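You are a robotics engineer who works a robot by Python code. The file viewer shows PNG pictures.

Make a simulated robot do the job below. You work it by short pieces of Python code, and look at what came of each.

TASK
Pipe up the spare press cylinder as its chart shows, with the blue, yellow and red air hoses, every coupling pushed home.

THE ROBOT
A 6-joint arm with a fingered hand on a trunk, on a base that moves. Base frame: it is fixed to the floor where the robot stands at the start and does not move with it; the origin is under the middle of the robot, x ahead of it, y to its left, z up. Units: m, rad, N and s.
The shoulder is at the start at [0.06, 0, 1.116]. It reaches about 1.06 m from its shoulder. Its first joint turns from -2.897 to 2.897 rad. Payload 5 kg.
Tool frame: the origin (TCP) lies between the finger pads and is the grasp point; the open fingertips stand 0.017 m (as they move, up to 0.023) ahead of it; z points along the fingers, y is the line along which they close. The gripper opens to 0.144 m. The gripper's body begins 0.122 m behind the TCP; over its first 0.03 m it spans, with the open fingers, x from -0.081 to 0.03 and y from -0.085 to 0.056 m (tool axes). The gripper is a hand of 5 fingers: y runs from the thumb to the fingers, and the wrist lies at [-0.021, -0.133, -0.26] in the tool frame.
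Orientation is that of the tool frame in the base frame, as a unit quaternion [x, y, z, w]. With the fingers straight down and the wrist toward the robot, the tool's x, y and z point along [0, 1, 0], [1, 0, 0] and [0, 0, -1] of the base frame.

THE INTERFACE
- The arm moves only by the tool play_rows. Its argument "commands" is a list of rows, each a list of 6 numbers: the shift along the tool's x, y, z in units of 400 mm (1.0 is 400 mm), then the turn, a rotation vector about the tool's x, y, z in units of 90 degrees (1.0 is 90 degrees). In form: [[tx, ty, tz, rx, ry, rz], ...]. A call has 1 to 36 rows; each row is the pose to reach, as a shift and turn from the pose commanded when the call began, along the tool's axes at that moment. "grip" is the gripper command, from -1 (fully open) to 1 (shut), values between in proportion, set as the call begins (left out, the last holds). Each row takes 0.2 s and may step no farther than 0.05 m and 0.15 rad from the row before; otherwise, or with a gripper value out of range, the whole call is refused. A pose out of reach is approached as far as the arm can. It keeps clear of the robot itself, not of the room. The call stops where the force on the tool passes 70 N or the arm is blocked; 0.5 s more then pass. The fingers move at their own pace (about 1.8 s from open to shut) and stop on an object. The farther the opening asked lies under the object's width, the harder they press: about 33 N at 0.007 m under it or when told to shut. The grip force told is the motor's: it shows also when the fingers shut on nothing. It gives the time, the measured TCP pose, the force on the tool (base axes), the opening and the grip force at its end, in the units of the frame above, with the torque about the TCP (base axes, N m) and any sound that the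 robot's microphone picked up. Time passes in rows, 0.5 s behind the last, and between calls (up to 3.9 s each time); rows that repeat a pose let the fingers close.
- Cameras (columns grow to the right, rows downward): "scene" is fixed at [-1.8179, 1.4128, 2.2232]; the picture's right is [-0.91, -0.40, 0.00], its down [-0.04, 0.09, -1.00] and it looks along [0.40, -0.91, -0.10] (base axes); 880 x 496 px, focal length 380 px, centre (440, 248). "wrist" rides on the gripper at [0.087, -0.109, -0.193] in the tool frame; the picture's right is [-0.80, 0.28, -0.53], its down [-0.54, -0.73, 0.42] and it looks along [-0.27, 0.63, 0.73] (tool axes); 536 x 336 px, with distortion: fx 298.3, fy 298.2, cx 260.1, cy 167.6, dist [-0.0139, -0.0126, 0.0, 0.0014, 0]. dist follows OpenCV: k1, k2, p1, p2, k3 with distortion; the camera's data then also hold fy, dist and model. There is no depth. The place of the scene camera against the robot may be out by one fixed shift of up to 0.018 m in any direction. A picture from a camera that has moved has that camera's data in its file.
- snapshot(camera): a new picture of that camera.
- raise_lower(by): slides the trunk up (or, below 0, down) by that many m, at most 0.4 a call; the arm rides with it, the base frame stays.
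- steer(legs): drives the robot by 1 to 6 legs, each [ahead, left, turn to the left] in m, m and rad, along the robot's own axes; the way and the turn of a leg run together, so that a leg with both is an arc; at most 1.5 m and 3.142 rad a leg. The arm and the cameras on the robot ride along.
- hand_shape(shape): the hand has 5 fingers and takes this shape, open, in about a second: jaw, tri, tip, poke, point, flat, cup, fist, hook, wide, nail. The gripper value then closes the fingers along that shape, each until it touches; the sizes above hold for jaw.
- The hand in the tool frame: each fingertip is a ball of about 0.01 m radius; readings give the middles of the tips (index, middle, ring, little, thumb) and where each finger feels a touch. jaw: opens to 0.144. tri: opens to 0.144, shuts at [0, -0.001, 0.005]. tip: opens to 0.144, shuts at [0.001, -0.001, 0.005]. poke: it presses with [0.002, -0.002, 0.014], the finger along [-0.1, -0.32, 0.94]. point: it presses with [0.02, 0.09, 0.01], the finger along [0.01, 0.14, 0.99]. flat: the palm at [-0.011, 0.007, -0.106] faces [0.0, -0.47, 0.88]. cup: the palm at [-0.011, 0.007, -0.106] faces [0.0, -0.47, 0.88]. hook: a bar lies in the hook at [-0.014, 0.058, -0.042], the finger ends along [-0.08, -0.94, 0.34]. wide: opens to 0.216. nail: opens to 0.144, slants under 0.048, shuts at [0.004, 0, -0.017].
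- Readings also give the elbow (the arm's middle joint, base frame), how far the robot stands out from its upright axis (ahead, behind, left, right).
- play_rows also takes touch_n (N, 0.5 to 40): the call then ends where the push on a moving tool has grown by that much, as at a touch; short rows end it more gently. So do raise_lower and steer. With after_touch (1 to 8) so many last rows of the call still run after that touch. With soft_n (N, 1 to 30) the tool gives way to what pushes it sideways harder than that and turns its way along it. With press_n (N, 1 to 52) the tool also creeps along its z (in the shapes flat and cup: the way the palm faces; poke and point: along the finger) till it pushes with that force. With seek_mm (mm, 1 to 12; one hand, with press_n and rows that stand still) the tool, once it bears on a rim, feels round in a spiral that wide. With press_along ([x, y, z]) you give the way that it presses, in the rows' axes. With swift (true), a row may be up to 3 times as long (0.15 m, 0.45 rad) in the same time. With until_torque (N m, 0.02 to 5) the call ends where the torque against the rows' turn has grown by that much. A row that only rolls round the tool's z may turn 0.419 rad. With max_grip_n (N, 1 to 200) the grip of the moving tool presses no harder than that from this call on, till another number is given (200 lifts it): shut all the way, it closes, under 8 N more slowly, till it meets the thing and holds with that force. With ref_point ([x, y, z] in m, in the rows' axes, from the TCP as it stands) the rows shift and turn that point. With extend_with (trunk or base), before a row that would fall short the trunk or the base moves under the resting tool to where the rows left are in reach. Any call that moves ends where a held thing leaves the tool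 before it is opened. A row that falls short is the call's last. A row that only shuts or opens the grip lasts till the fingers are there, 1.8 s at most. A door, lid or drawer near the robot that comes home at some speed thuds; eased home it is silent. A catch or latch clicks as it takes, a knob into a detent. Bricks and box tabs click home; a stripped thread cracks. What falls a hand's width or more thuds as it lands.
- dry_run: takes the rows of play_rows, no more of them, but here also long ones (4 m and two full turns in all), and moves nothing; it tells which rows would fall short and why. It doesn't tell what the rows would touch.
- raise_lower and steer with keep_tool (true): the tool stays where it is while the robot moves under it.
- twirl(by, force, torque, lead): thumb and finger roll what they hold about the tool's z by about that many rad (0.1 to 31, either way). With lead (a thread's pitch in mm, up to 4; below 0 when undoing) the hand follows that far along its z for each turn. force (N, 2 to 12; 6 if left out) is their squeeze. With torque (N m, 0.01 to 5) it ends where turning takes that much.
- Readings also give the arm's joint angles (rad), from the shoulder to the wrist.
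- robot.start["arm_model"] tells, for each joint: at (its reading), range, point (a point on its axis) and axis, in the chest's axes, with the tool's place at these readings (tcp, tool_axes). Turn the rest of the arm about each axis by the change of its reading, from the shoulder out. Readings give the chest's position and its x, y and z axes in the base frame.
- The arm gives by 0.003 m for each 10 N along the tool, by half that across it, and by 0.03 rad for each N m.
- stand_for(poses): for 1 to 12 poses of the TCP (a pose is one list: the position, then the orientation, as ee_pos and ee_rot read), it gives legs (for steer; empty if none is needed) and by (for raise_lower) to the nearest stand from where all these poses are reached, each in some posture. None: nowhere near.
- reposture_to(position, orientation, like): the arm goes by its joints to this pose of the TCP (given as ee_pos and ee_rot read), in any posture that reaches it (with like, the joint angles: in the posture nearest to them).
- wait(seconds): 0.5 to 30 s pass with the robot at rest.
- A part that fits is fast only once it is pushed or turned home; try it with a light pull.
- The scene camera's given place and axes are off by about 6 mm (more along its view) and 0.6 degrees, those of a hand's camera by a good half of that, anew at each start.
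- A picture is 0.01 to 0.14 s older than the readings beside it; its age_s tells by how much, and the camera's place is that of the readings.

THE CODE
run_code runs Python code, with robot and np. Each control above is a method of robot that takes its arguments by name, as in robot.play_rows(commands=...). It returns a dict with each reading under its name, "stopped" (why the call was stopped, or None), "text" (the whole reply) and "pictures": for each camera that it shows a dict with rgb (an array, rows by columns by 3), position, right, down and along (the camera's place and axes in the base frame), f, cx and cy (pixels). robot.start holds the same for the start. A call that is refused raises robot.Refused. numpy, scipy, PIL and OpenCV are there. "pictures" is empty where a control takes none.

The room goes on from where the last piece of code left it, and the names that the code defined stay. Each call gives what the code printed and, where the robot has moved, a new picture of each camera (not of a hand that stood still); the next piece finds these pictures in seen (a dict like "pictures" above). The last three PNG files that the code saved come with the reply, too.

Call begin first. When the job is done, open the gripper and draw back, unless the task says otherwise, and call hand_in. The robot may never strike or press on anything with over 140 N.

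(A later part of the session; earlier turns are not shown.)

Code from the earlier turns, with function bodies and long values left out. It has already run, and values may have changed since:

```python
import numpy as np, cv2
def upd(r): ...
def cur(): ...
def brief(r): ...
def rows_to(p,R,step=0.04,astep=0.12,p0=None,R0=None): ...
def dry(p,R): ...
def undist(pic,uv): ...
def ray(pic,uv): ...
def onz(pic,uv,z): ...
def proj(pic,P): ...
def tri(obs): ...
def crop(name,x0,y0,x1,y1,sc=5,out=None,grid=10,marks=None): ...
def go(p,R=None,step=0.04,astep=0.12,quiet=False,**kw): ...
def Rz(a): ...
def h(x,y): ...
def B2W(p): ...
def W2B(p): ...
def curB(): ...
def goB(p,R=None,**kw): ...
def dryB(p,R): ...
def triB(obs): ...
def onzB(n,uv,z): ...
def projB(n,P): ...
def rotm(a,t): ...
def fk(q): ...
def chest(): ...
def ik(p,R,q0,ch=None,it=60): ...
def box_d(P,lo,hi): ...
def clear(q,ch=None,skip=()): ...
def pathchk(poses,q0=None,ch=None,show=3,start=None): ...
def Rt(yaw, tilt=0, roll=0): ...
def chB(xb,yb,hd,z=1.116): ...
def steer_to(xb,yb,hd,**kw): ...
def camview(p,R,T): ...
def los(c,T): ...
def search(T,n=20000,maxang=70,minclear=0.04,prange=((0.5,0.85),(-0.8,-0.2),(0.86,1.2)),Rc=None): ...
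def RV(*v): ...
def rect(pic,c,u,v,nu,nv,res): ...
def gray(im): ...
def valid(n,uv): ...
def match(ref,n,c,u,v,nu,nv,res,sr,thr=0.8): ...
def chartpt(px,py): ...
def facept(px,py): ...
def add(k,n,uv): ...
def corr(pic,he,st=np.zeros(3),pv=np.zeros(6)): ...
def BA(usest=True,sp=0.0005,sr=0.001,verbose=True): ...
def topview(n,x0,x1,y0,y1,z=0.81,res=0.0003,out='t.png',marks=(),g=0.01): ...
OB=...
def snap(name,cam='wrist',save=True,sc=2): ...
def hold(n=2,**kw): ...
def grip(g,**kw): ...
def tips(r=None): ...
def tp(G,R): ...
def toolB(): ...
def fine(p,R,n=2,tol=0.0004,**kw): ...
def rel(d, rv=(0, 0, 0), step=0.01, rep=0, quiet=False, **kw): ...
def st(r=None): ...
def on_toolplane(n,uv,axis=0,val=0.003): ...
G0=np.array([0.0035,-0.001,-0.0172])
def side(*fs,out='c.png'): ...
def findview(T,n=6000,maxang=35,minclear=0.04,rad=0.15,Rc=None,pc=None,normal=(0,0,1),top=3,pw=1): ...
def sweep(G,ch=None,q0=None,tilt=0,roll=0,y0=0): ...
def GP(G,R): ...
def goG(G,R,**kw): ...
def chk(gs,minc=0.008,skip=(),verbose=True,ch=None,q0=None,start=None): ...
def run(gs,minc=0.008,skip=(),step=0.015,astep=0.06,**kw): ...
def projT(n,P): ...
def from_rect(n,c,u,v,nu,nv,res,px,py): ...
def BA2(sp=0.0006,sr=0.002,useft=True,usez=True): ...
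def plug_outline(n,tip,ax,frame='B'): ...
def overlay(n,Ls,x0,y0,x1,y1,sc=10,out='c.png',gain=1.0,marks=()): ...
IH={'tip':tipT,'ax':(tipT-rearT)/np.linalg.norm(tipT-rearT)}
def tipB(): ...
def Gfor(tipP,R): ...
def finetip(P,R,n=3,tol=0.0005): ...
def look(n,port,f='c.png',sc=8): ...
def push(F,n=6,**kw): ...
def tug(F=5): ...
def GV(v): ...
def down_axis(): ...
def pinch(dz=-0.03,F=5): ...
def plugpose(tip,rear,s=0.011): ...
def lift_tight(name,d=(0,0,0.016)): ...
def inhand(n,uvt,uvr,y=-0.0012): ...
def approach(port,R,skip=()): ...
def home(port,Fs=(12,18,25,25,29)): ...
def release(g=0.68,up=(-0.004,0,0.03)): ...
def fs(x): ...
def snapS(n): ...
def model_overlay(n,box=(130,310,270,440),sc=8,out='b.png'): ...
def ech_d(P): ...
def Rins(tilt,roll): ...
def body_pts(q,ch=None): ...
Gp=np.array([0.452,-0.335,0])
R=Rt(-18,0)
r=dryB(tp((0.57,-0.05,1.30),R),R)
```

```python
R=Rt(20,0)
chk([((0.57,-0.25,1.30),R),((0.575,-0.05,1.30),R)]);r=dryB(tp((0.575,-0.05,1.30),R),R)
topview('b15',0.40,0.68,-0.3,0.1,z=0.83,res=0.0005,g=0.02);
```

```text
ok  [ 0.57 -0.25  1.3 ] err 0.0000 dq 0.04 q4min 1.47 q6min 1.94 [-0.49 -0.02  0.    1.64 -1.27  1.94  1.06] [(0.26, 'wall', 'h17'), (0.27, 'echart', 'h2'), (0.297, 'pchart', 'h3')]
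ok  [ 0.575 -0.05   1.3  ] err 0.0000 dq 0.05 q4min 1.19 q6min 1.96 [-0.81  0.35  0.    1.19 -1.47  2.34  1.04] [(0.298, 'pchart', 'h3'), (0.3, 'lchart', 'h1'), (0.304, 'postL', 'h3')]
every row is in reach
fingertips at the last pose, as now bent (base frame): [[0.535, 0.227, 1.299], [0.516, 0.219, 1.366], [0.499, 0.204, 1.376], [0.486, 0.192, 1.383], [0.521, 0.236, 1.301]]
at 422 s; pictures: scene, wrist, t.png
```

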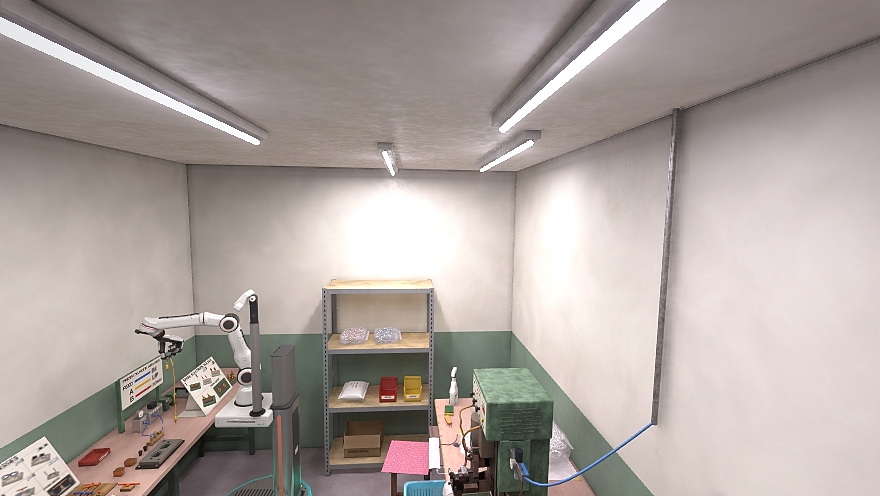

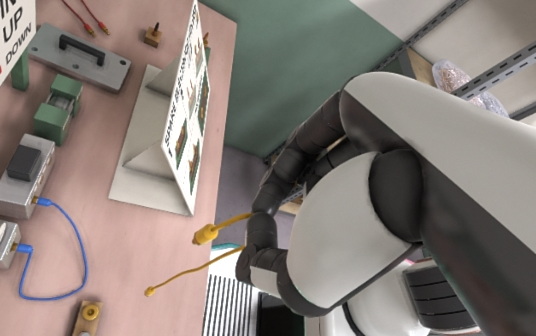

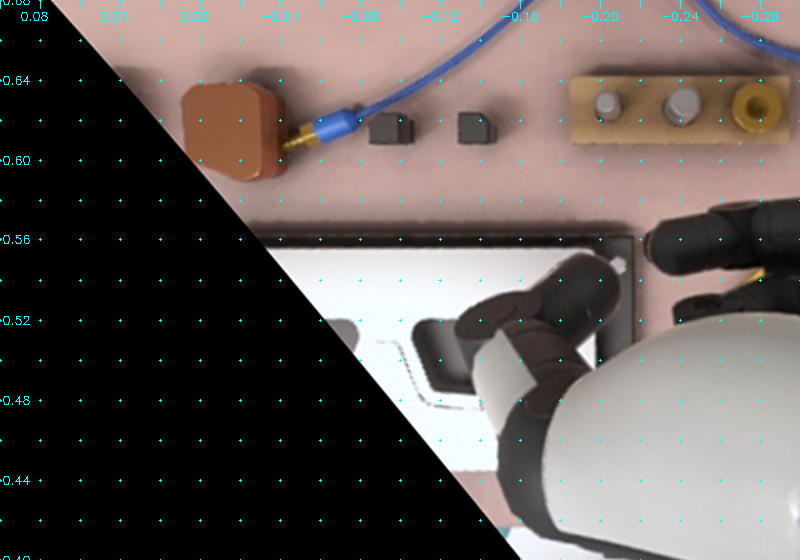

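```python
run([((0.57,-0.25,1.30),R),((0.572,-0.03,1.30),R)],step=0.008,astep=0.04)
r=upd(robot.wait(seconds=12))
snapS('s10');crop('s10',110,370,210,496,5,out='a.png')
run([((0.572,-0.05,1.25),R),((0.572,-0.12,1.215),Rt(5,0))],step=0.008)
snapS('s11');crop('s11',110,370,210,496,5,out='b.png');side('a.png','b.png')
```

```text
ok  [ 0.57 -0.25  1.3 ] err 0.0000 dq 0.04 q4min 1.47 q6min 1.94 [-0.49 -0.02  0.    1.64 -1.27  1.94  1.06] [(0.26, 'wall', 'h17'), (0.27, 'echart', 'h2'), (0.297, 'pchart', 'h3')]
ok  [ 0.572 -0.03   1.3  ] err 0.0000 dq 0.05 q4min 1.14 q6min 1.96 [-0.84  0.39  0.    1.14 -1.51  2.39  1.01] [(0.292, 'lchart', 'h1'), (0.298, 'pchart', 'h3'), (0.305, 'postL', 'h3')]
t 429.8 stop: None | G [ 0.5701 -0.2468  1.3008] F [-0.5 -0.2 -0.6] T [ 0.    0.   -0.01] gap 0.0 gf 9.5
t 436.0 stop: None | G [ 0.5706 -0.0307  1.3013] F [1.  1.  0.2] T [-0.01 -0.03  0.01] gap 0.0 gf 10.2
ok  [ 0.572 -0.05   1.25 ] err 0.0000 dq 0.08 q4min 1.22 q6min 2.16 [-0.81  0.33  0.    1.34 -1.34  2.16  1.22] [(0.272, 'lchart', 'h1'), (0.325, 'wall', 'h16'), (0.34, 'pchart', 'h3')]
ok  [ 0.572 -0.12   1.215] err 0.0000 dq 0.04 q4min 1.37 q6min 2.16 [-0.7   0.29  0.    1.47 -1.29  2.16  1.4 ] [(0.273, 'lchart', 'h6'), (0.292, 'wall', 'h17'), (0.305, 'pchart', 'h3')]
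t 450.2 stop: None | G [ 0.5727 -0.0507  1.2493] F [ 0.6 -1.4  0.5] T [-0.02 -0.01 -0.01] gap 0.0 gf 9.8
t 452.9 stop: None | G [ 0.5714 -0.1199  1.2141] F [-0.4  0.3  0.2] T [-0.01  0.02 -0.01] gap 0.0 gf 10.4
at 453 s; pictures: scene, wrist, c.png
```

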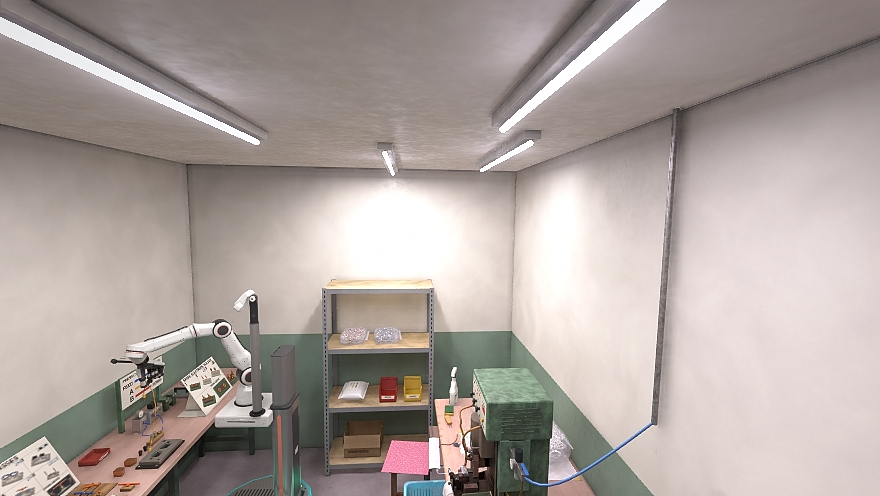

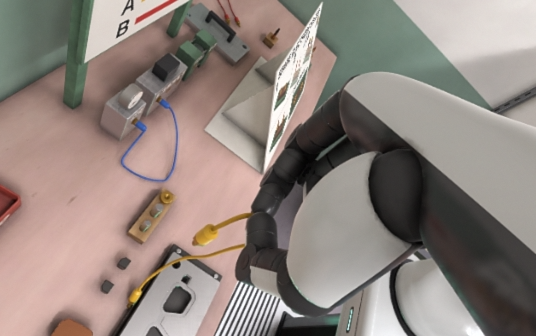

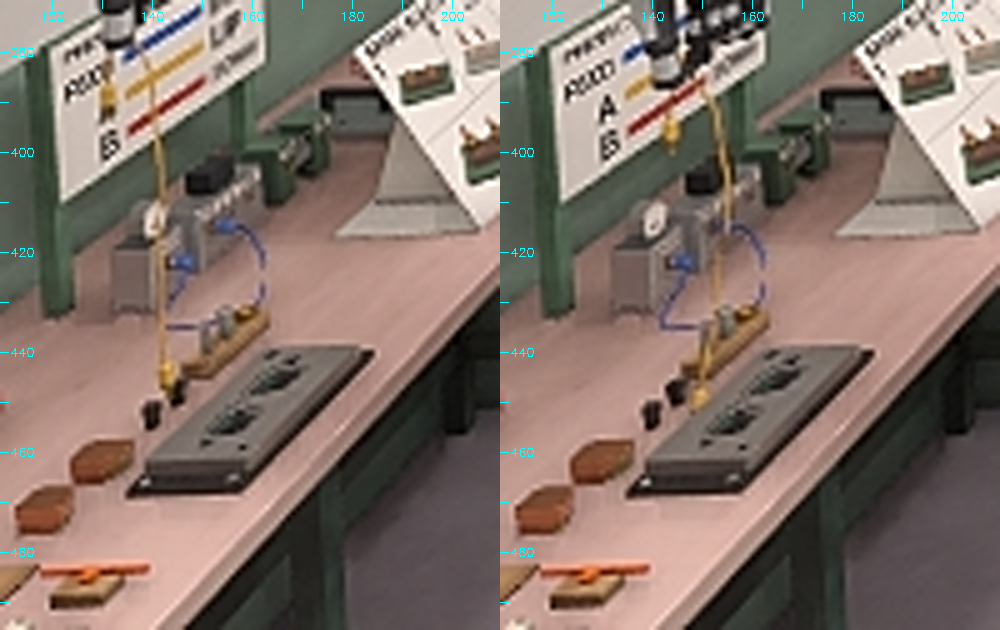

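```python
run([((0.575,-0.23,1.14),Rt(-15,0)),((0.585,-0.33,1.02),Rt(-40,0)),((0.605,-0.415,0.905),Rt(-50,0))],step=0.012,minc=0.02)
snap('y11',sc=1);snapS('s10');crop('s10',110,370,210,496,5,out='a.png')
run([((0.585,-0.39,0.86),Rt(-50,0)),((0.56,-0.36,0.832),Rt(-50,0))],step=0.008)
snap('y12',sc=1);snapS('s11');crop('s11',110,370,210,496,5,out='b.png');side('a.png','b.png');side('y11.png','y12.png',out='d.png')
```

```text
ok  [ 0.575 -0.23   1.14 ] err 0.0000 dq 0.04 q4min 1.50 q6min 2.01 [-0.49  0.3   0.    1.65 -1.14  2.01  1.69] [(0.222, 'echart', 'h3'), (0.251, 'wall', 'h17'), (0.266, 'pchart', 'h16')]
ok  [ 0.585 -0.33   1.02 ] err 0.0000 dq 0.04 q4min 1.66 q6min 1.82 [-0.24  0.49  0.    1.68 -0.95  1.82  2.04] [(0.113, 'echart', 'h3'), (0.124, 'pchart', 'h17'), (0.132, 'postL', 'h17')]
ok  [ 0.605 -0.415  0.905] err 0.0000 dq 0.03 q4min 1.60 q6min 1.61 [-0.07  0.74  0.    1.6  -0.87  1.61  2.19] [(0.021, 'echart', 'h4'), (0.094, 'bench', 'h1'), (0.094, 'pchart', 'h17')]
t 456.9 stop: None | G [ 0.5776 -0.2301  1.1396] F [ 0.1 -1.  -0.7] T [ 0.01 -0.05  0.01] gap 0.0 gf 10.1
t 460.0 stop: None | G [ 0.5821 -0.3291  1.02  ] F [ 0.3 -0.1  0.3] T [-0.02 -0.01  0.  ] gap 0.0 gf 10.4
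t 463.1 stop: None | G [ 0.6056 -0.4175  0.9053] F [-0.3 -1.1 -0.7] T [0.04 0.03 0.01] gap 0.0 gf 9.8
ok  [ 0.585 -0.39   0.86 ] err 0.0000 dq 0.04 q4min 1.62 q6min 1.50 [-0.11  0.79  0.    1.66 -0.81  1.5   2.31] [(0.027, 'echart', 'h4'), (0.049, 'bench', 'h1'), (0.058, 'bush', 'h6')]
ok  [ 0.56  -0.36   0.832] err 0.0000 dq 0.03 q4min 1.69 q6min 1.41 [-0.17  0.81  0.    1.73 -0.76  1.41  2.4 ] [(0.021, 'bench', 'h1'), (0.021, 'bush', 'h6'), (0.027, 'wood', 'h6')]
t 465.4 stop: None | G [ 0.5835 -0.3893  0.86  ] F [-1.   0.1  0. ] T [0.   0.02 0.01] gap 0.0 gf 10.4
t 467.1 stop: None | G [ 0.5613 -0.3608  0.8311] F [0.4 0.  0.1] T [0.01 0.03 0.02] gap 0.0 gf 10.2
at 467 s; pictures: scene, wrist, c.png, d.png
```

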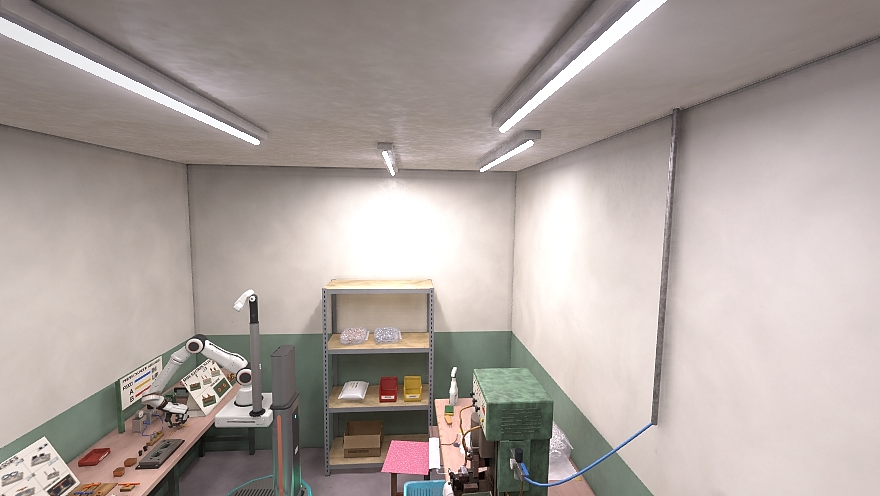

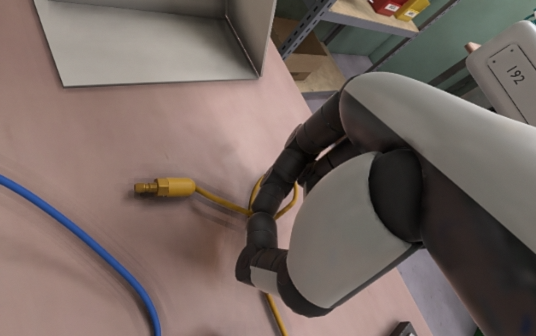

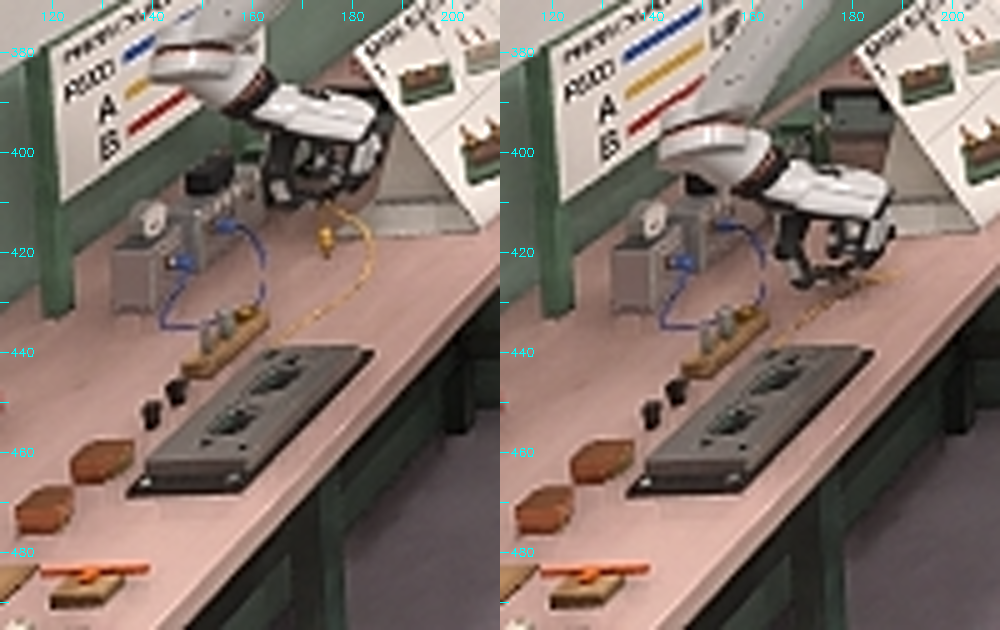

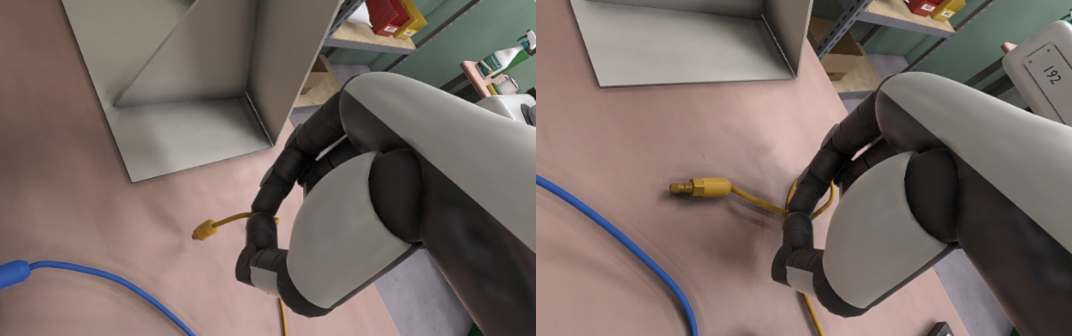

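```python
topview('y12',0.46,0.68,-0.48,-0.26,z=0.803,res=0.0003,out='t.png');crop('s11',140,405,205,460,14,out='b.png')
```

```text
at 467 s; pictures: t.png, b.png
```

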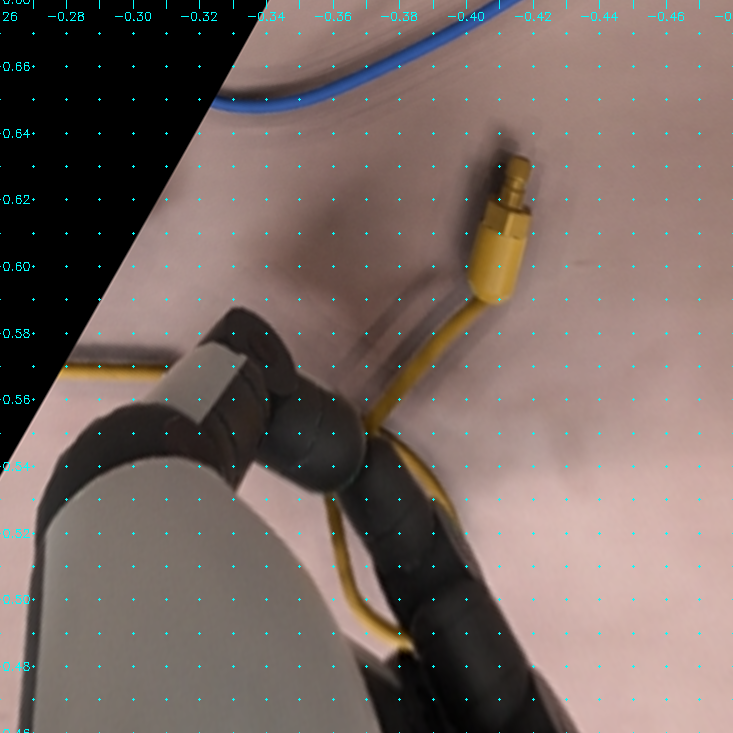

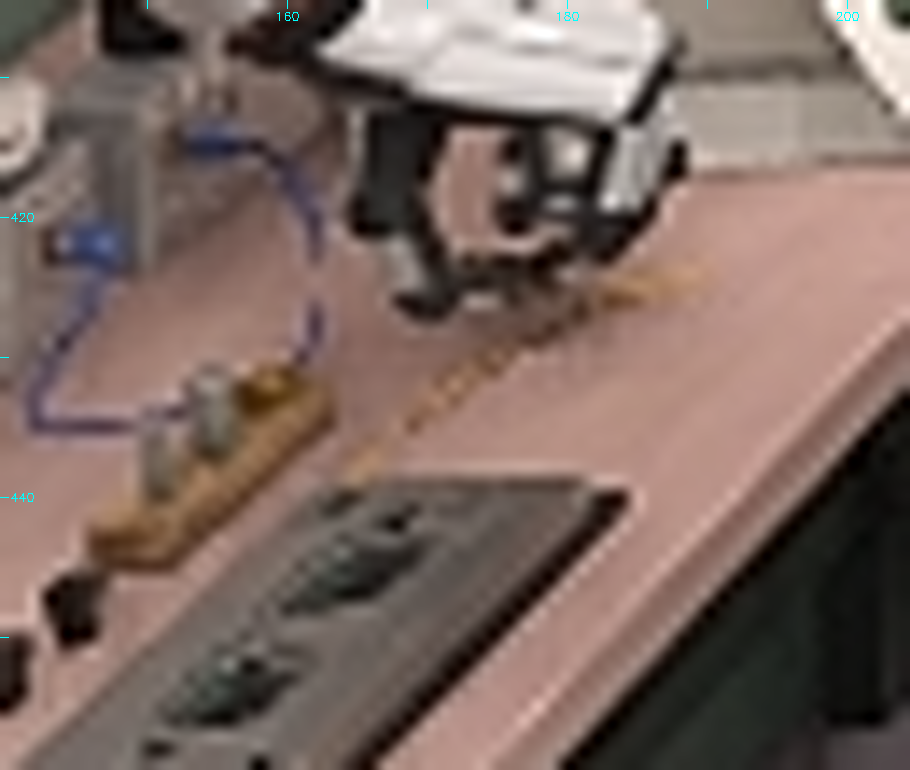

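```python
r=hold(3,max_grip_n=2,grip=1.0)
r=grip(0.8,max_grip_n=200);snap('y13',sc=1)
r=grip(0.62);r=hold(4);snap('y14',sc=1)
r=rel((0,0,0.03),step=0.006);snap('y15',sc=1)
side('y13.png','y14.png','y15.png',out='d.png');topview('y15',0.46,0.68,-0.48,-0.26,z=0.805,res=0.0003,out='t.png');
```

```text
t 472.6 stop: None | G [ 0.5602 -0.3599  0.8617] F [-0.1  0.   1.3] T [-0.    0.01  0.02] gap 0.0243 gf 0.1
at 473 s; pictures: scene, wrist, d.png, t.png
```

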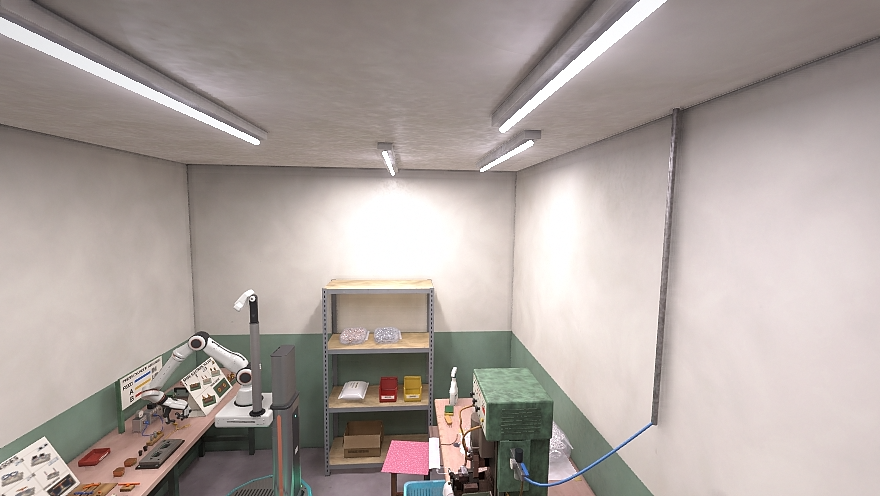

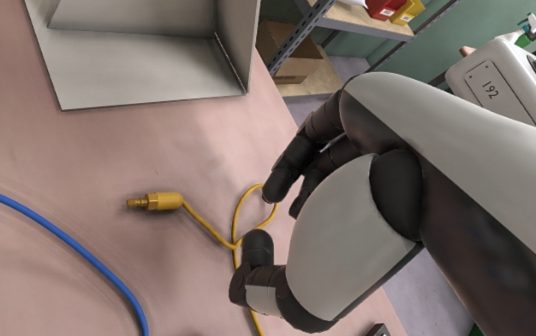

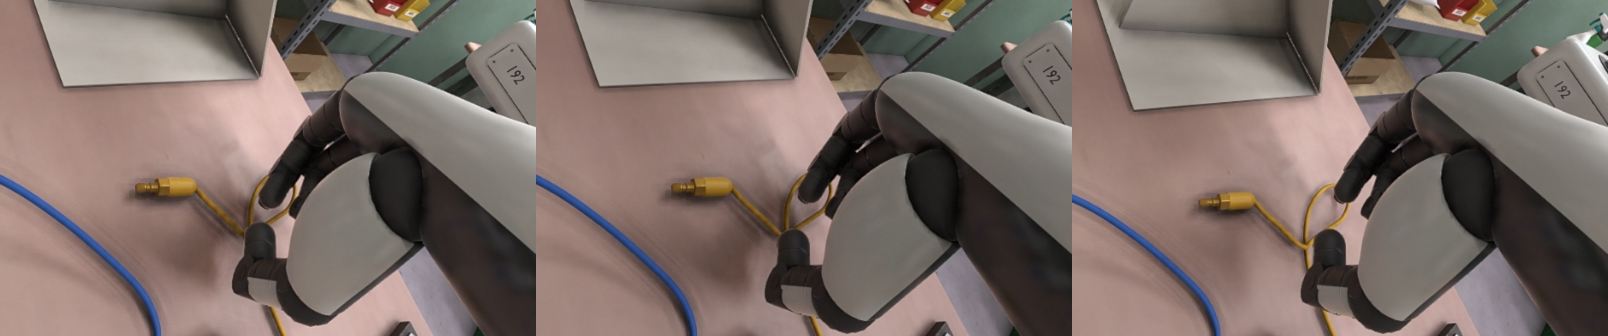

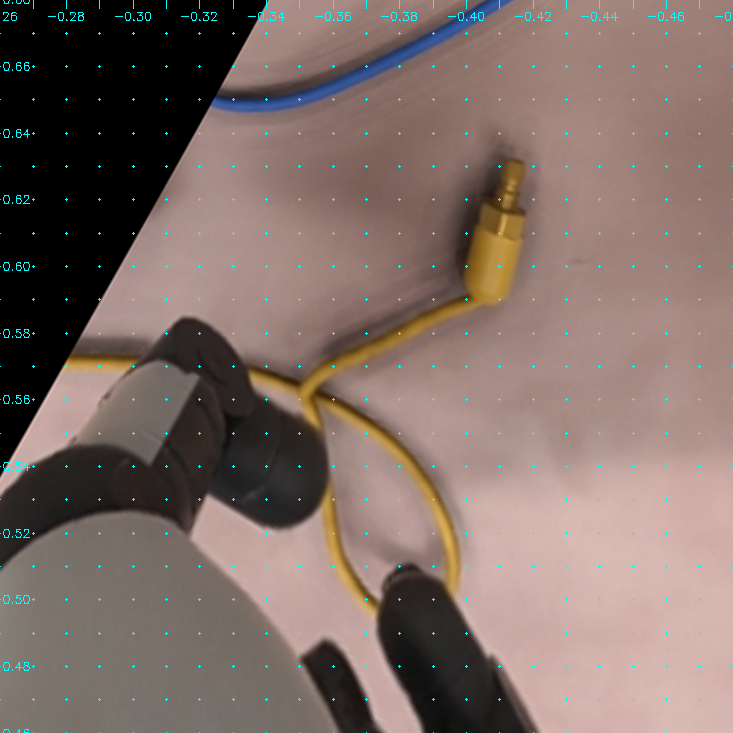

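```python
Gp,yaw=plugpose((0.632,-0.414),(0.5895,-0.405),0.0095);print(Gp,yaw)
R=Rt(yaw,10);tips(grip(0.68))
chk([(Gp+[-0.02,0.02,0.865],R),(Gp+[0,0,0.835],R),(Gp+[0,0,0.811],R)],skip=('bench',))
run([(Gp+[-0.025,0.015,0.865],R)],step=0.015)
snap('y16',save=False);topview('y16',0.57,0.65,-0.45,-0.37,z=0.807,res=0.00012,marks=[Gp]);
```

```text
[ 0.5992 -0.4071  0.    ] -11.956584243149077
gap 0.0251 gf 0.1 index [ 0.0032  0.0227 -0.0164] thumb [ 0.0033 -0.023  -0.0186] mid [ 0.0033 -0.0001 -0.0175] {}
ok  [ 0.579 -0.387  0.865] err 0.0000 dq 0.05 q4min 1.77 q6min 1.00 [-0.23  0.58  0.    2.09 -1.2   1.    2.53] [(0.041, 'bush', 'h6'), (0.043, 'echart', 'h4'), (0.052, 'wood', 'h6')]
ok  [ 0.599 -0.407  0.835] err 0.0000 dq 0.05 q4min 2.02 q6min 0.96 [-0.18  0.68  0.    2.02 -1.24  0.96  2.56] [(0.041, 'echart', 'h4'), (0.046, 'bush', 'h6'), (0.052, 'wood', 'h6')]
ok  [ 0.599 -0.407  0.811] err 0.0000 dq 0.03 q4min 2.00 q6min 0.94 [-0.18  0.74  0.    2.   -1.27  0.94  2.61] [(0.036, 'bush', 'h7'), (0.044, 'wood', 'h6'), (0.051, 'echart', 'h4')]
ok  [ 0.574 -0.392  0.865] err 0.0000 dq 0.05 q4min 1.77 q6min 0.99 [-0.22  0.57  0.    2.11 -1.21  0.99  2.54] [(0.036, 'echart', 'h4'), (0.041, 'bush', 'h6'), (0.051, 'bench', 'h1')]
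t 476.0 stop: None | G [ 0.5753 -0.3924  0.8651] F [ 0.7 -0.2  0.5] T [-0.03 -0.02 -0.02] gap 0.0238 gf 0.1
at 476 s; pictures: scene, wrist, t.png
```

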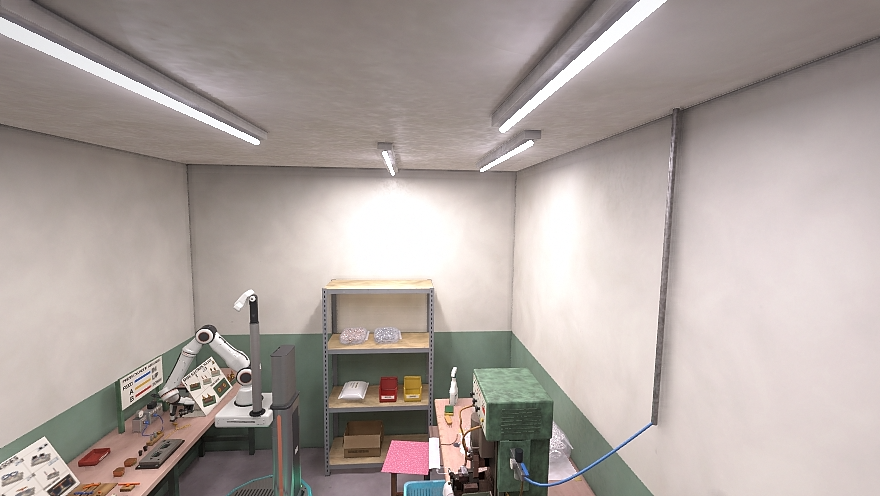

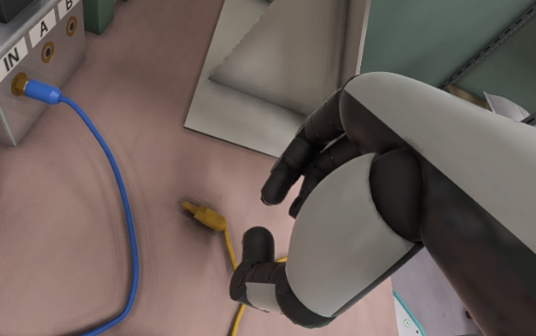

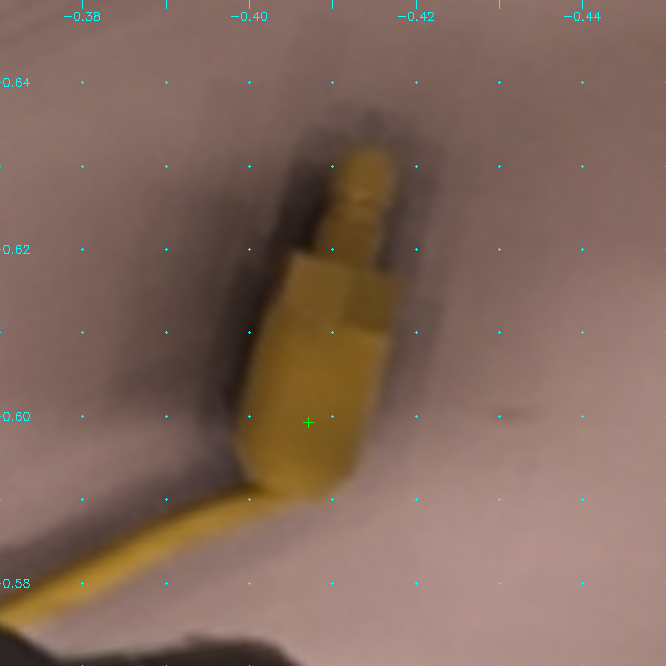

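```python
def grasp_at(Gp,R,name):
    run([(Gp+[0,0,0.835],R)],step=0.015)
    fine(tp(Gp+[0,0,0.822],R),R,n=2)
    r=rel((0,0,-0.014),step=0.003,touch_n=2.5);tips()
    p,R_=toolB();g=p+R_.apply(G0);e=Gp-g;e[2]=0;print('G',g,'err mm',(e*1000).round(1))
    assert g[2]<0.8145,'stopped high'
    if np.linalg.norm(e)>0.0012: r=rel(e*0.9+[0,0,0.0008],rep=1)
    r=hold(4,press_n=3,press_along=down_axis())
    r=hold(8,press_n=3,press_along=down_axis(),grip=1.0,max_grip_n=5);st(r);tips()
    snap(name+'_d',save=False);lift_tight(name)
grasp_at(Gp+[0.0005,-0.0003,0],R,'y17')
```

```text
ok  [ 0.6   -0.407  0.835] err 0.0000 dq 0.06 q4min 2.01 q6min 0.96 [-0.18  0.68  0.    2.01 -1.24  0.96  2.55] [(0.024, 'bench', 'h1'), (0.038, 'echart', 'h4'), (0.047, 'bush', 'h6')]
t 477.1 stop: None | G [ 0.6001 -0.4071  0.8348] F [ 0.3 -0.6 -0.3] T [-0.04 -0.01  0.  ] gap 0.0238 gf 0.0
fine err mm [ 0.5 -0.9 -0.9] deg [-0.05  0.09  0.05]
t 479.7 stop: stopped in row 5: the force on the tool changed by as much as was asked; the commanded pose now lies on the row's line, as far along as the tool got | G [ 0.6012 -0.4066  0.8123] F [-0.1 -0.3  1.3] T [ 0.03 -0.01  0.02] gap 0.0236 gf 0.0
    touch : [None, None, None, None, [-0.0017, -0.0137, -0.0066]]
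    stopped in row 5 : the force on the tool changed by as much as was asked; the commanded pose now lies on the row's line, as far along as the tool got
gap 0.0236 gf 0.0 index [ 0.0028  0.0227 -0.0162] thumb [ 0.0029 -0.0226 -0.0183] mid [ 0.0029  0.0001 -0.0173] {'touch': [None, None, None, None, [-0.0017, -0.0137, -0.0066]]}
G [ 0.5998 -0.4072  0.8102] err mm [-0.  -0.2  0. ]
t 482.7 stop: None | G [ 0.5991 -0.4066  0.811 ] F [-0.4  0.7  3.6] T [0.   0.   0.01] gap 0.0081 gf 4.8
    mean force : [-0.22, 0.13, 3.01]
    touch : [[0.0042, 0.0064, -0.013], None, None, None, [0.0024, -0.0082, -0.0126]]
gap 0.0081 gf 4.8 index [ 0.0046  0.0116 -0.0157] thumb [ 0.0035 -0.0166 -0.0182] mid [ 0.004  -0.0025 -0.0169] {'touch': [[0.0042, 0.0064, -0.013], None, None, None, [0.0024, -0.0082, -0.0126]]}
t 483.8 stop: None | G [ 0.5994 -0.4075  0.8252] F [ 0.1  0.3 -0.1] T [0.01 0.03 0.02] gap 0.0072 gf 4.9
    touch : [[0.0043, 0.0048, -0.0125], None, None, None, [0.0029, -0.0073, -0.0155]]
t 485.8 stop: None | G [ 0.5994 -0.4074  0.8248] F [ 0.2  0.8 -0.7] T [ 0.    0.02 -0.03] gap 0.0052 gf 29.7
    mean force : [0.2, -0.03, -0.41]
    touch : [[0.0047, 0.0048, -0.0141], None, None, None, [0.0041, -0.0072, -0.0147]]
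gap 0.0052 gf 29.7 index [ 0.0057  0.011  -0.0159] thumb [ 0.0035 -0.0149 -0.0172] mid [ 0.0046 -0.002  -0.0166] {'touch': [[0.0047, 0.0048, -0.0141], None, None, None, [0.0041, -0.0072, -0.0147]]}
at 486 s; pictures: scene, wrist, c.png
```

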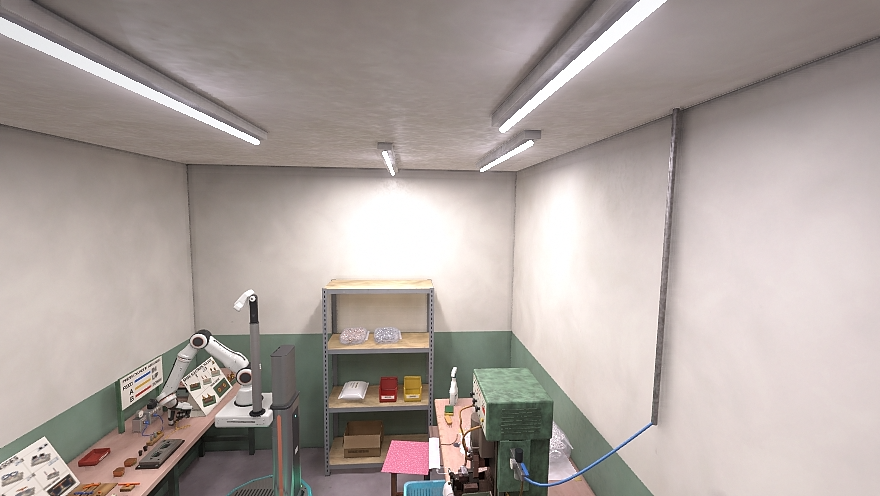

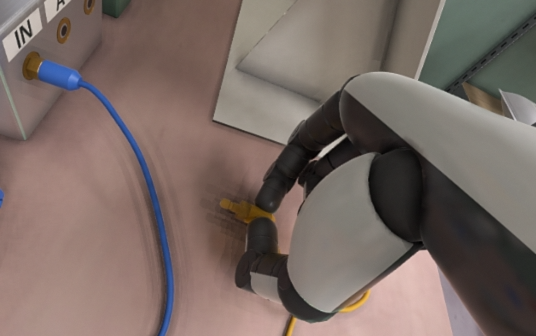

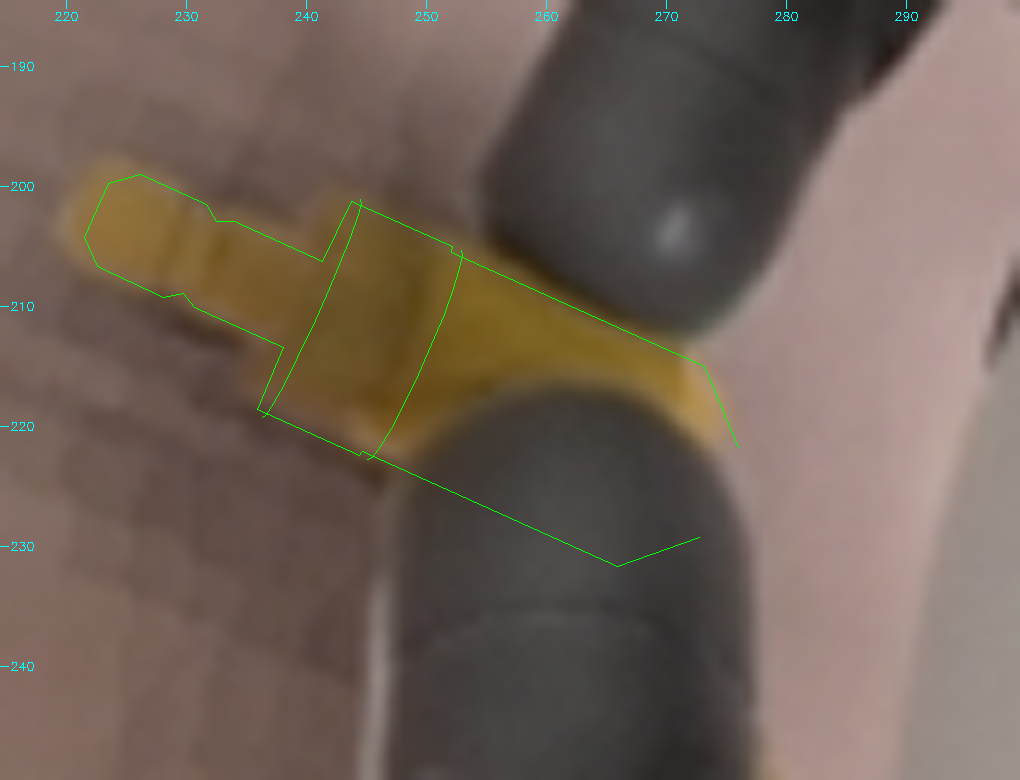

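```python
st()
snap('z0'); snapS('z0s')
print(OB); print(IH)
```

```text
t 485.8 stop: None | G [ 0.5994 -0.4074  0.8248] F [ 0.2  0.8 -0.7] T [ 0.    0.02 -0.03] gap 0.0052 gf 29.7
    mean force : [0.2, -0.03, -0.41]
    touch : [[0.0047, 0.0048, -0.0141], None, None, None, [0.0041, -0.0072, -0.0147]]
{'bench': ([0.385, -1.35, 0.74], [1.05, 1.5, 0.8]), 'wall': ([0.961, -2, 0], [1.2, 2, 3]), 'rwall': ([-2, -1.5, 0], [2, -1.33, 3]), 'pchart': ([0.865, -0.732, 0.953], [0.9, -0.315, 1.168]), 'postL': ([0.872, -0.354, 0.8], [0.902, -0.324, 1.168]), 'postR': ([0.868, -0.705, 0.8], [0.9, -0.67, 1.168]), 'feed': ([0.771, -0.393, 0.8], [0.835, -0.332, 0.892]), 'gauge': ([0.778, -0.388, 0.88], [0.81, -0.337, 0.945]), 'valve': ([0.771, -0.552, 0.8], [0.83, -0.423, 0.892]), 'sol': ([0.777, -0.53, 0.88], [0.82, -0.475, 0.92]), 'cyl': ([0.771, -0.73, 0.8], [0.83, -0.586, 0.892]), 'wood': ([0.604, -0.3, 0.8], [0.643, -0.18, 0.822]), 'jig': ([0.39, -0.225, 0.8], [0.565, 0.1, 0.835]), 'tray': ([0.795, -0.132, 0.8], [0.9, 0.0, 0.837]), 'plate': ([0.7, -0.89, 0.8], [0.94, -0.775, 0.823]), 'handle': ([0.76, -0.85, 0.8], [0.87, -0.82, 0.86]), 'cubes': ([0.608, -0.146, 0.8], [0.628, -0.075, 0.822]), 'brown': ([0.588, -0.032, 0.8], [0.645, 0.095, 0.825]), 'lchart': ([0.75, 0.12, 0.8], [0.96, 0.6, 1.1]), 'lwood': ([0.6, 0.135, 0.8], [0.76, 0.5, 0.85]), 'studs': ([0.618, -0.256, 0.8], [0.639, -0.197, 0.856]), 'bush': ([0.614, -0.299, 0.8], [0.642, -0.271, 0.838]), 'pIN': ([0.735, -0.455, 0.842], [0.772, -0.44, 0.858]), 'pFEED': ([0.735, -0.37, 0.842], [0.772, -0.355, 0.858])}
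{'tip': array([ 0.0336, -0.0012, -0.0027]), 'ax': array([0.967, 0.   , 0.255])}
at 486 s; pictures: z0.png
```

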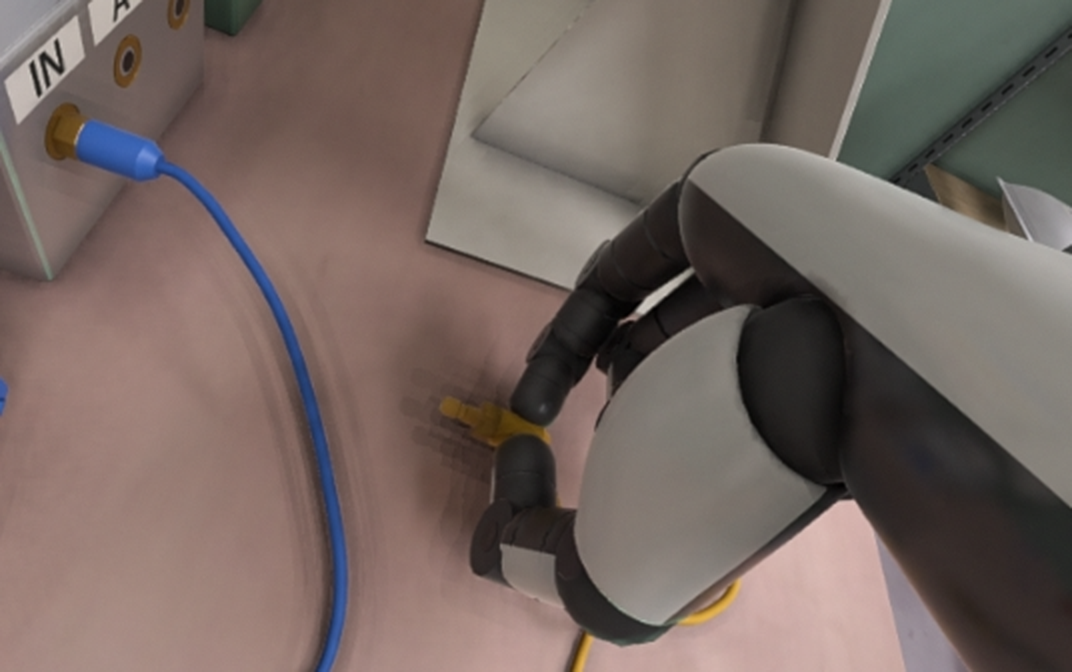

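```python
pitch=inhand('z0',(220.5,201),(273.5,225))
overlay('z0',plug_outline('z0',IH['tip'],IH['ax'],'T'),205,180,295,250,10,out='a.png',gain=1.6)
crop('z0s',130,280,330,440,6,out='b.png')
```

```text
tip [ 0.0352 -0.0012 -0.0024] len 0.0434 pitch 14.8 z at pinch -0.0108
at 486 s; pictures: a.png, b.png
```

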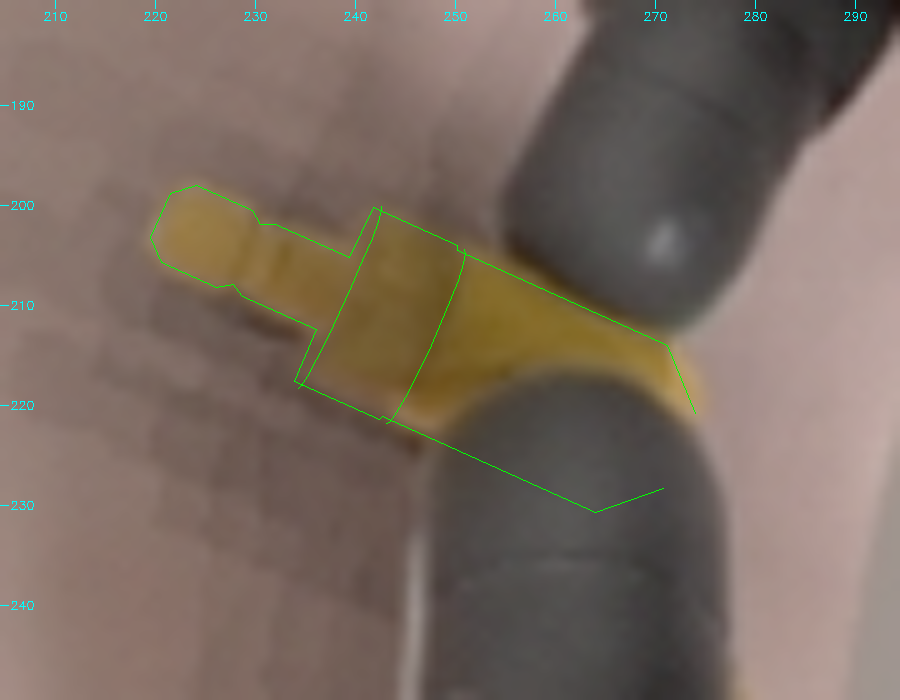

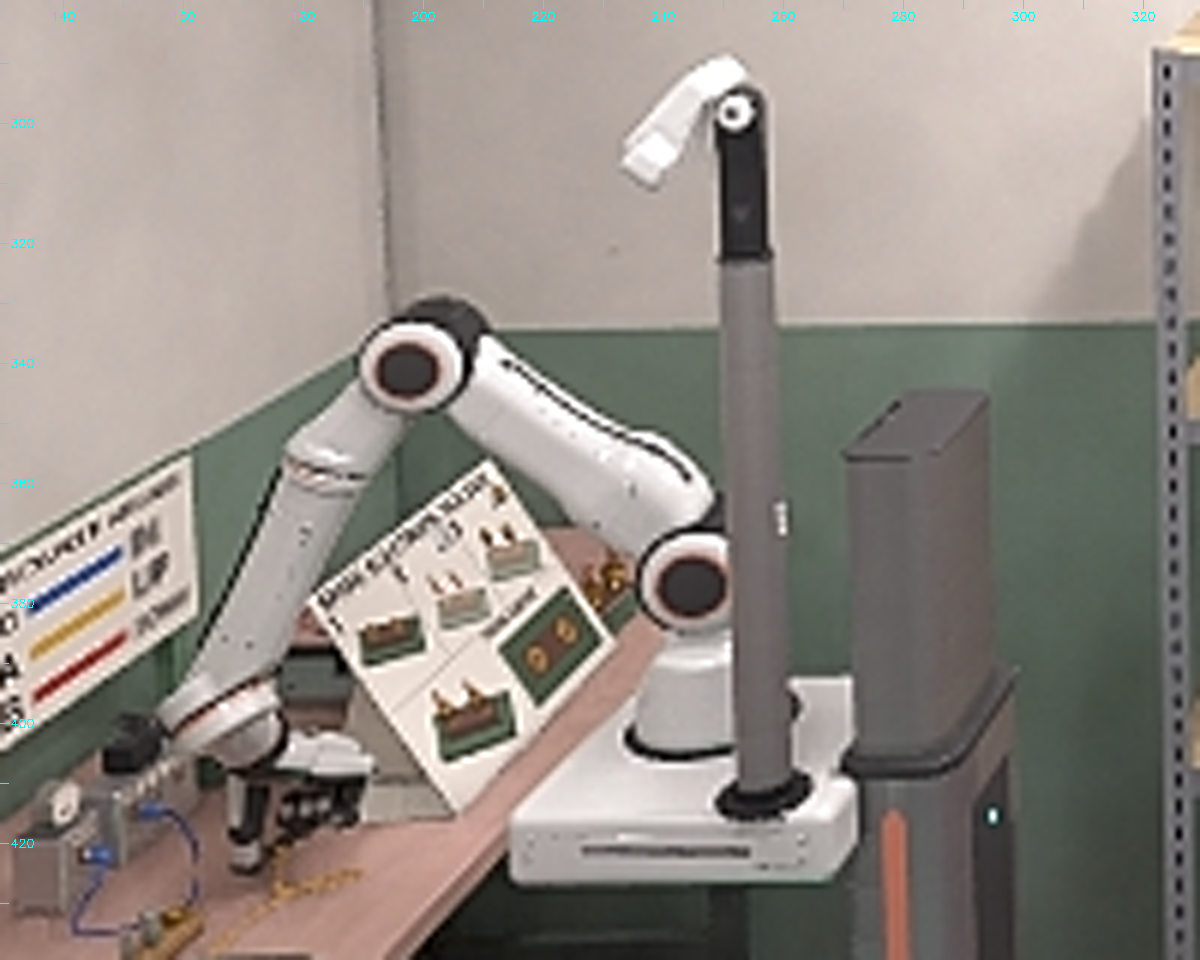

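```python
R=Rt(-5,10)
r=run([(np.array([0.605,-0.39,0.88]),R),(np.array([0.61,-0.38,0.97]),R)],step=0.012,touch_n=5,minc=0.004)
snap('z1'); snapS('z1s'); crop('z1s',120,340,260,470,8,out='b.png')
```

```text
ok  [ 0.605 -0.39   0.88 ] err 0.0000 dq 0.05 q4min 2.03 q6min 0.96 [-0.21  0.56  0.    2.07 -1.25  0.96  2.44] [(0.032, 'bench', 'h1'), (0.045, 'bush', 'h6'), (0.049, 'echart', 'h4')]
ok  [ 0.61 -0.38  0.97] err 0.0000 dq 0.04 q4min 2.06 q6min 0.99 [-0.23  0.37  0.    2.06 -1.16  1.12  2.2 ] [(0.044, 'echart', 'h4'), (0.072, 'bush', 'h6'), (0.084, 'bench', 'h1')]
t 488.6 stop: None | G [ 0.6043 -0.3904  0.8821] F [-0.5  1.3 -0.5] T [ 0.01 -0.   -0.02] gap 0.0052 gf 29.6
    touch : [[0.0049, 0.0049, -0.0142], None, None, None, [0.0035, -0.007, -0.015]]
t 492.6 stop: None | G [ 0.6108 -0.3774  0.9697] F [ 0.1  0.3 -0.1] T [ 0.03  0.09 -0.04] gap 0.0052 gf 30.1
    touch : [[0.005, 0.0054, -0.0135], None, None, None, [0.0036, -0.0073, -0.0147]]
at 493 s; pictures: scene, wrist, z1.png, b.png
```

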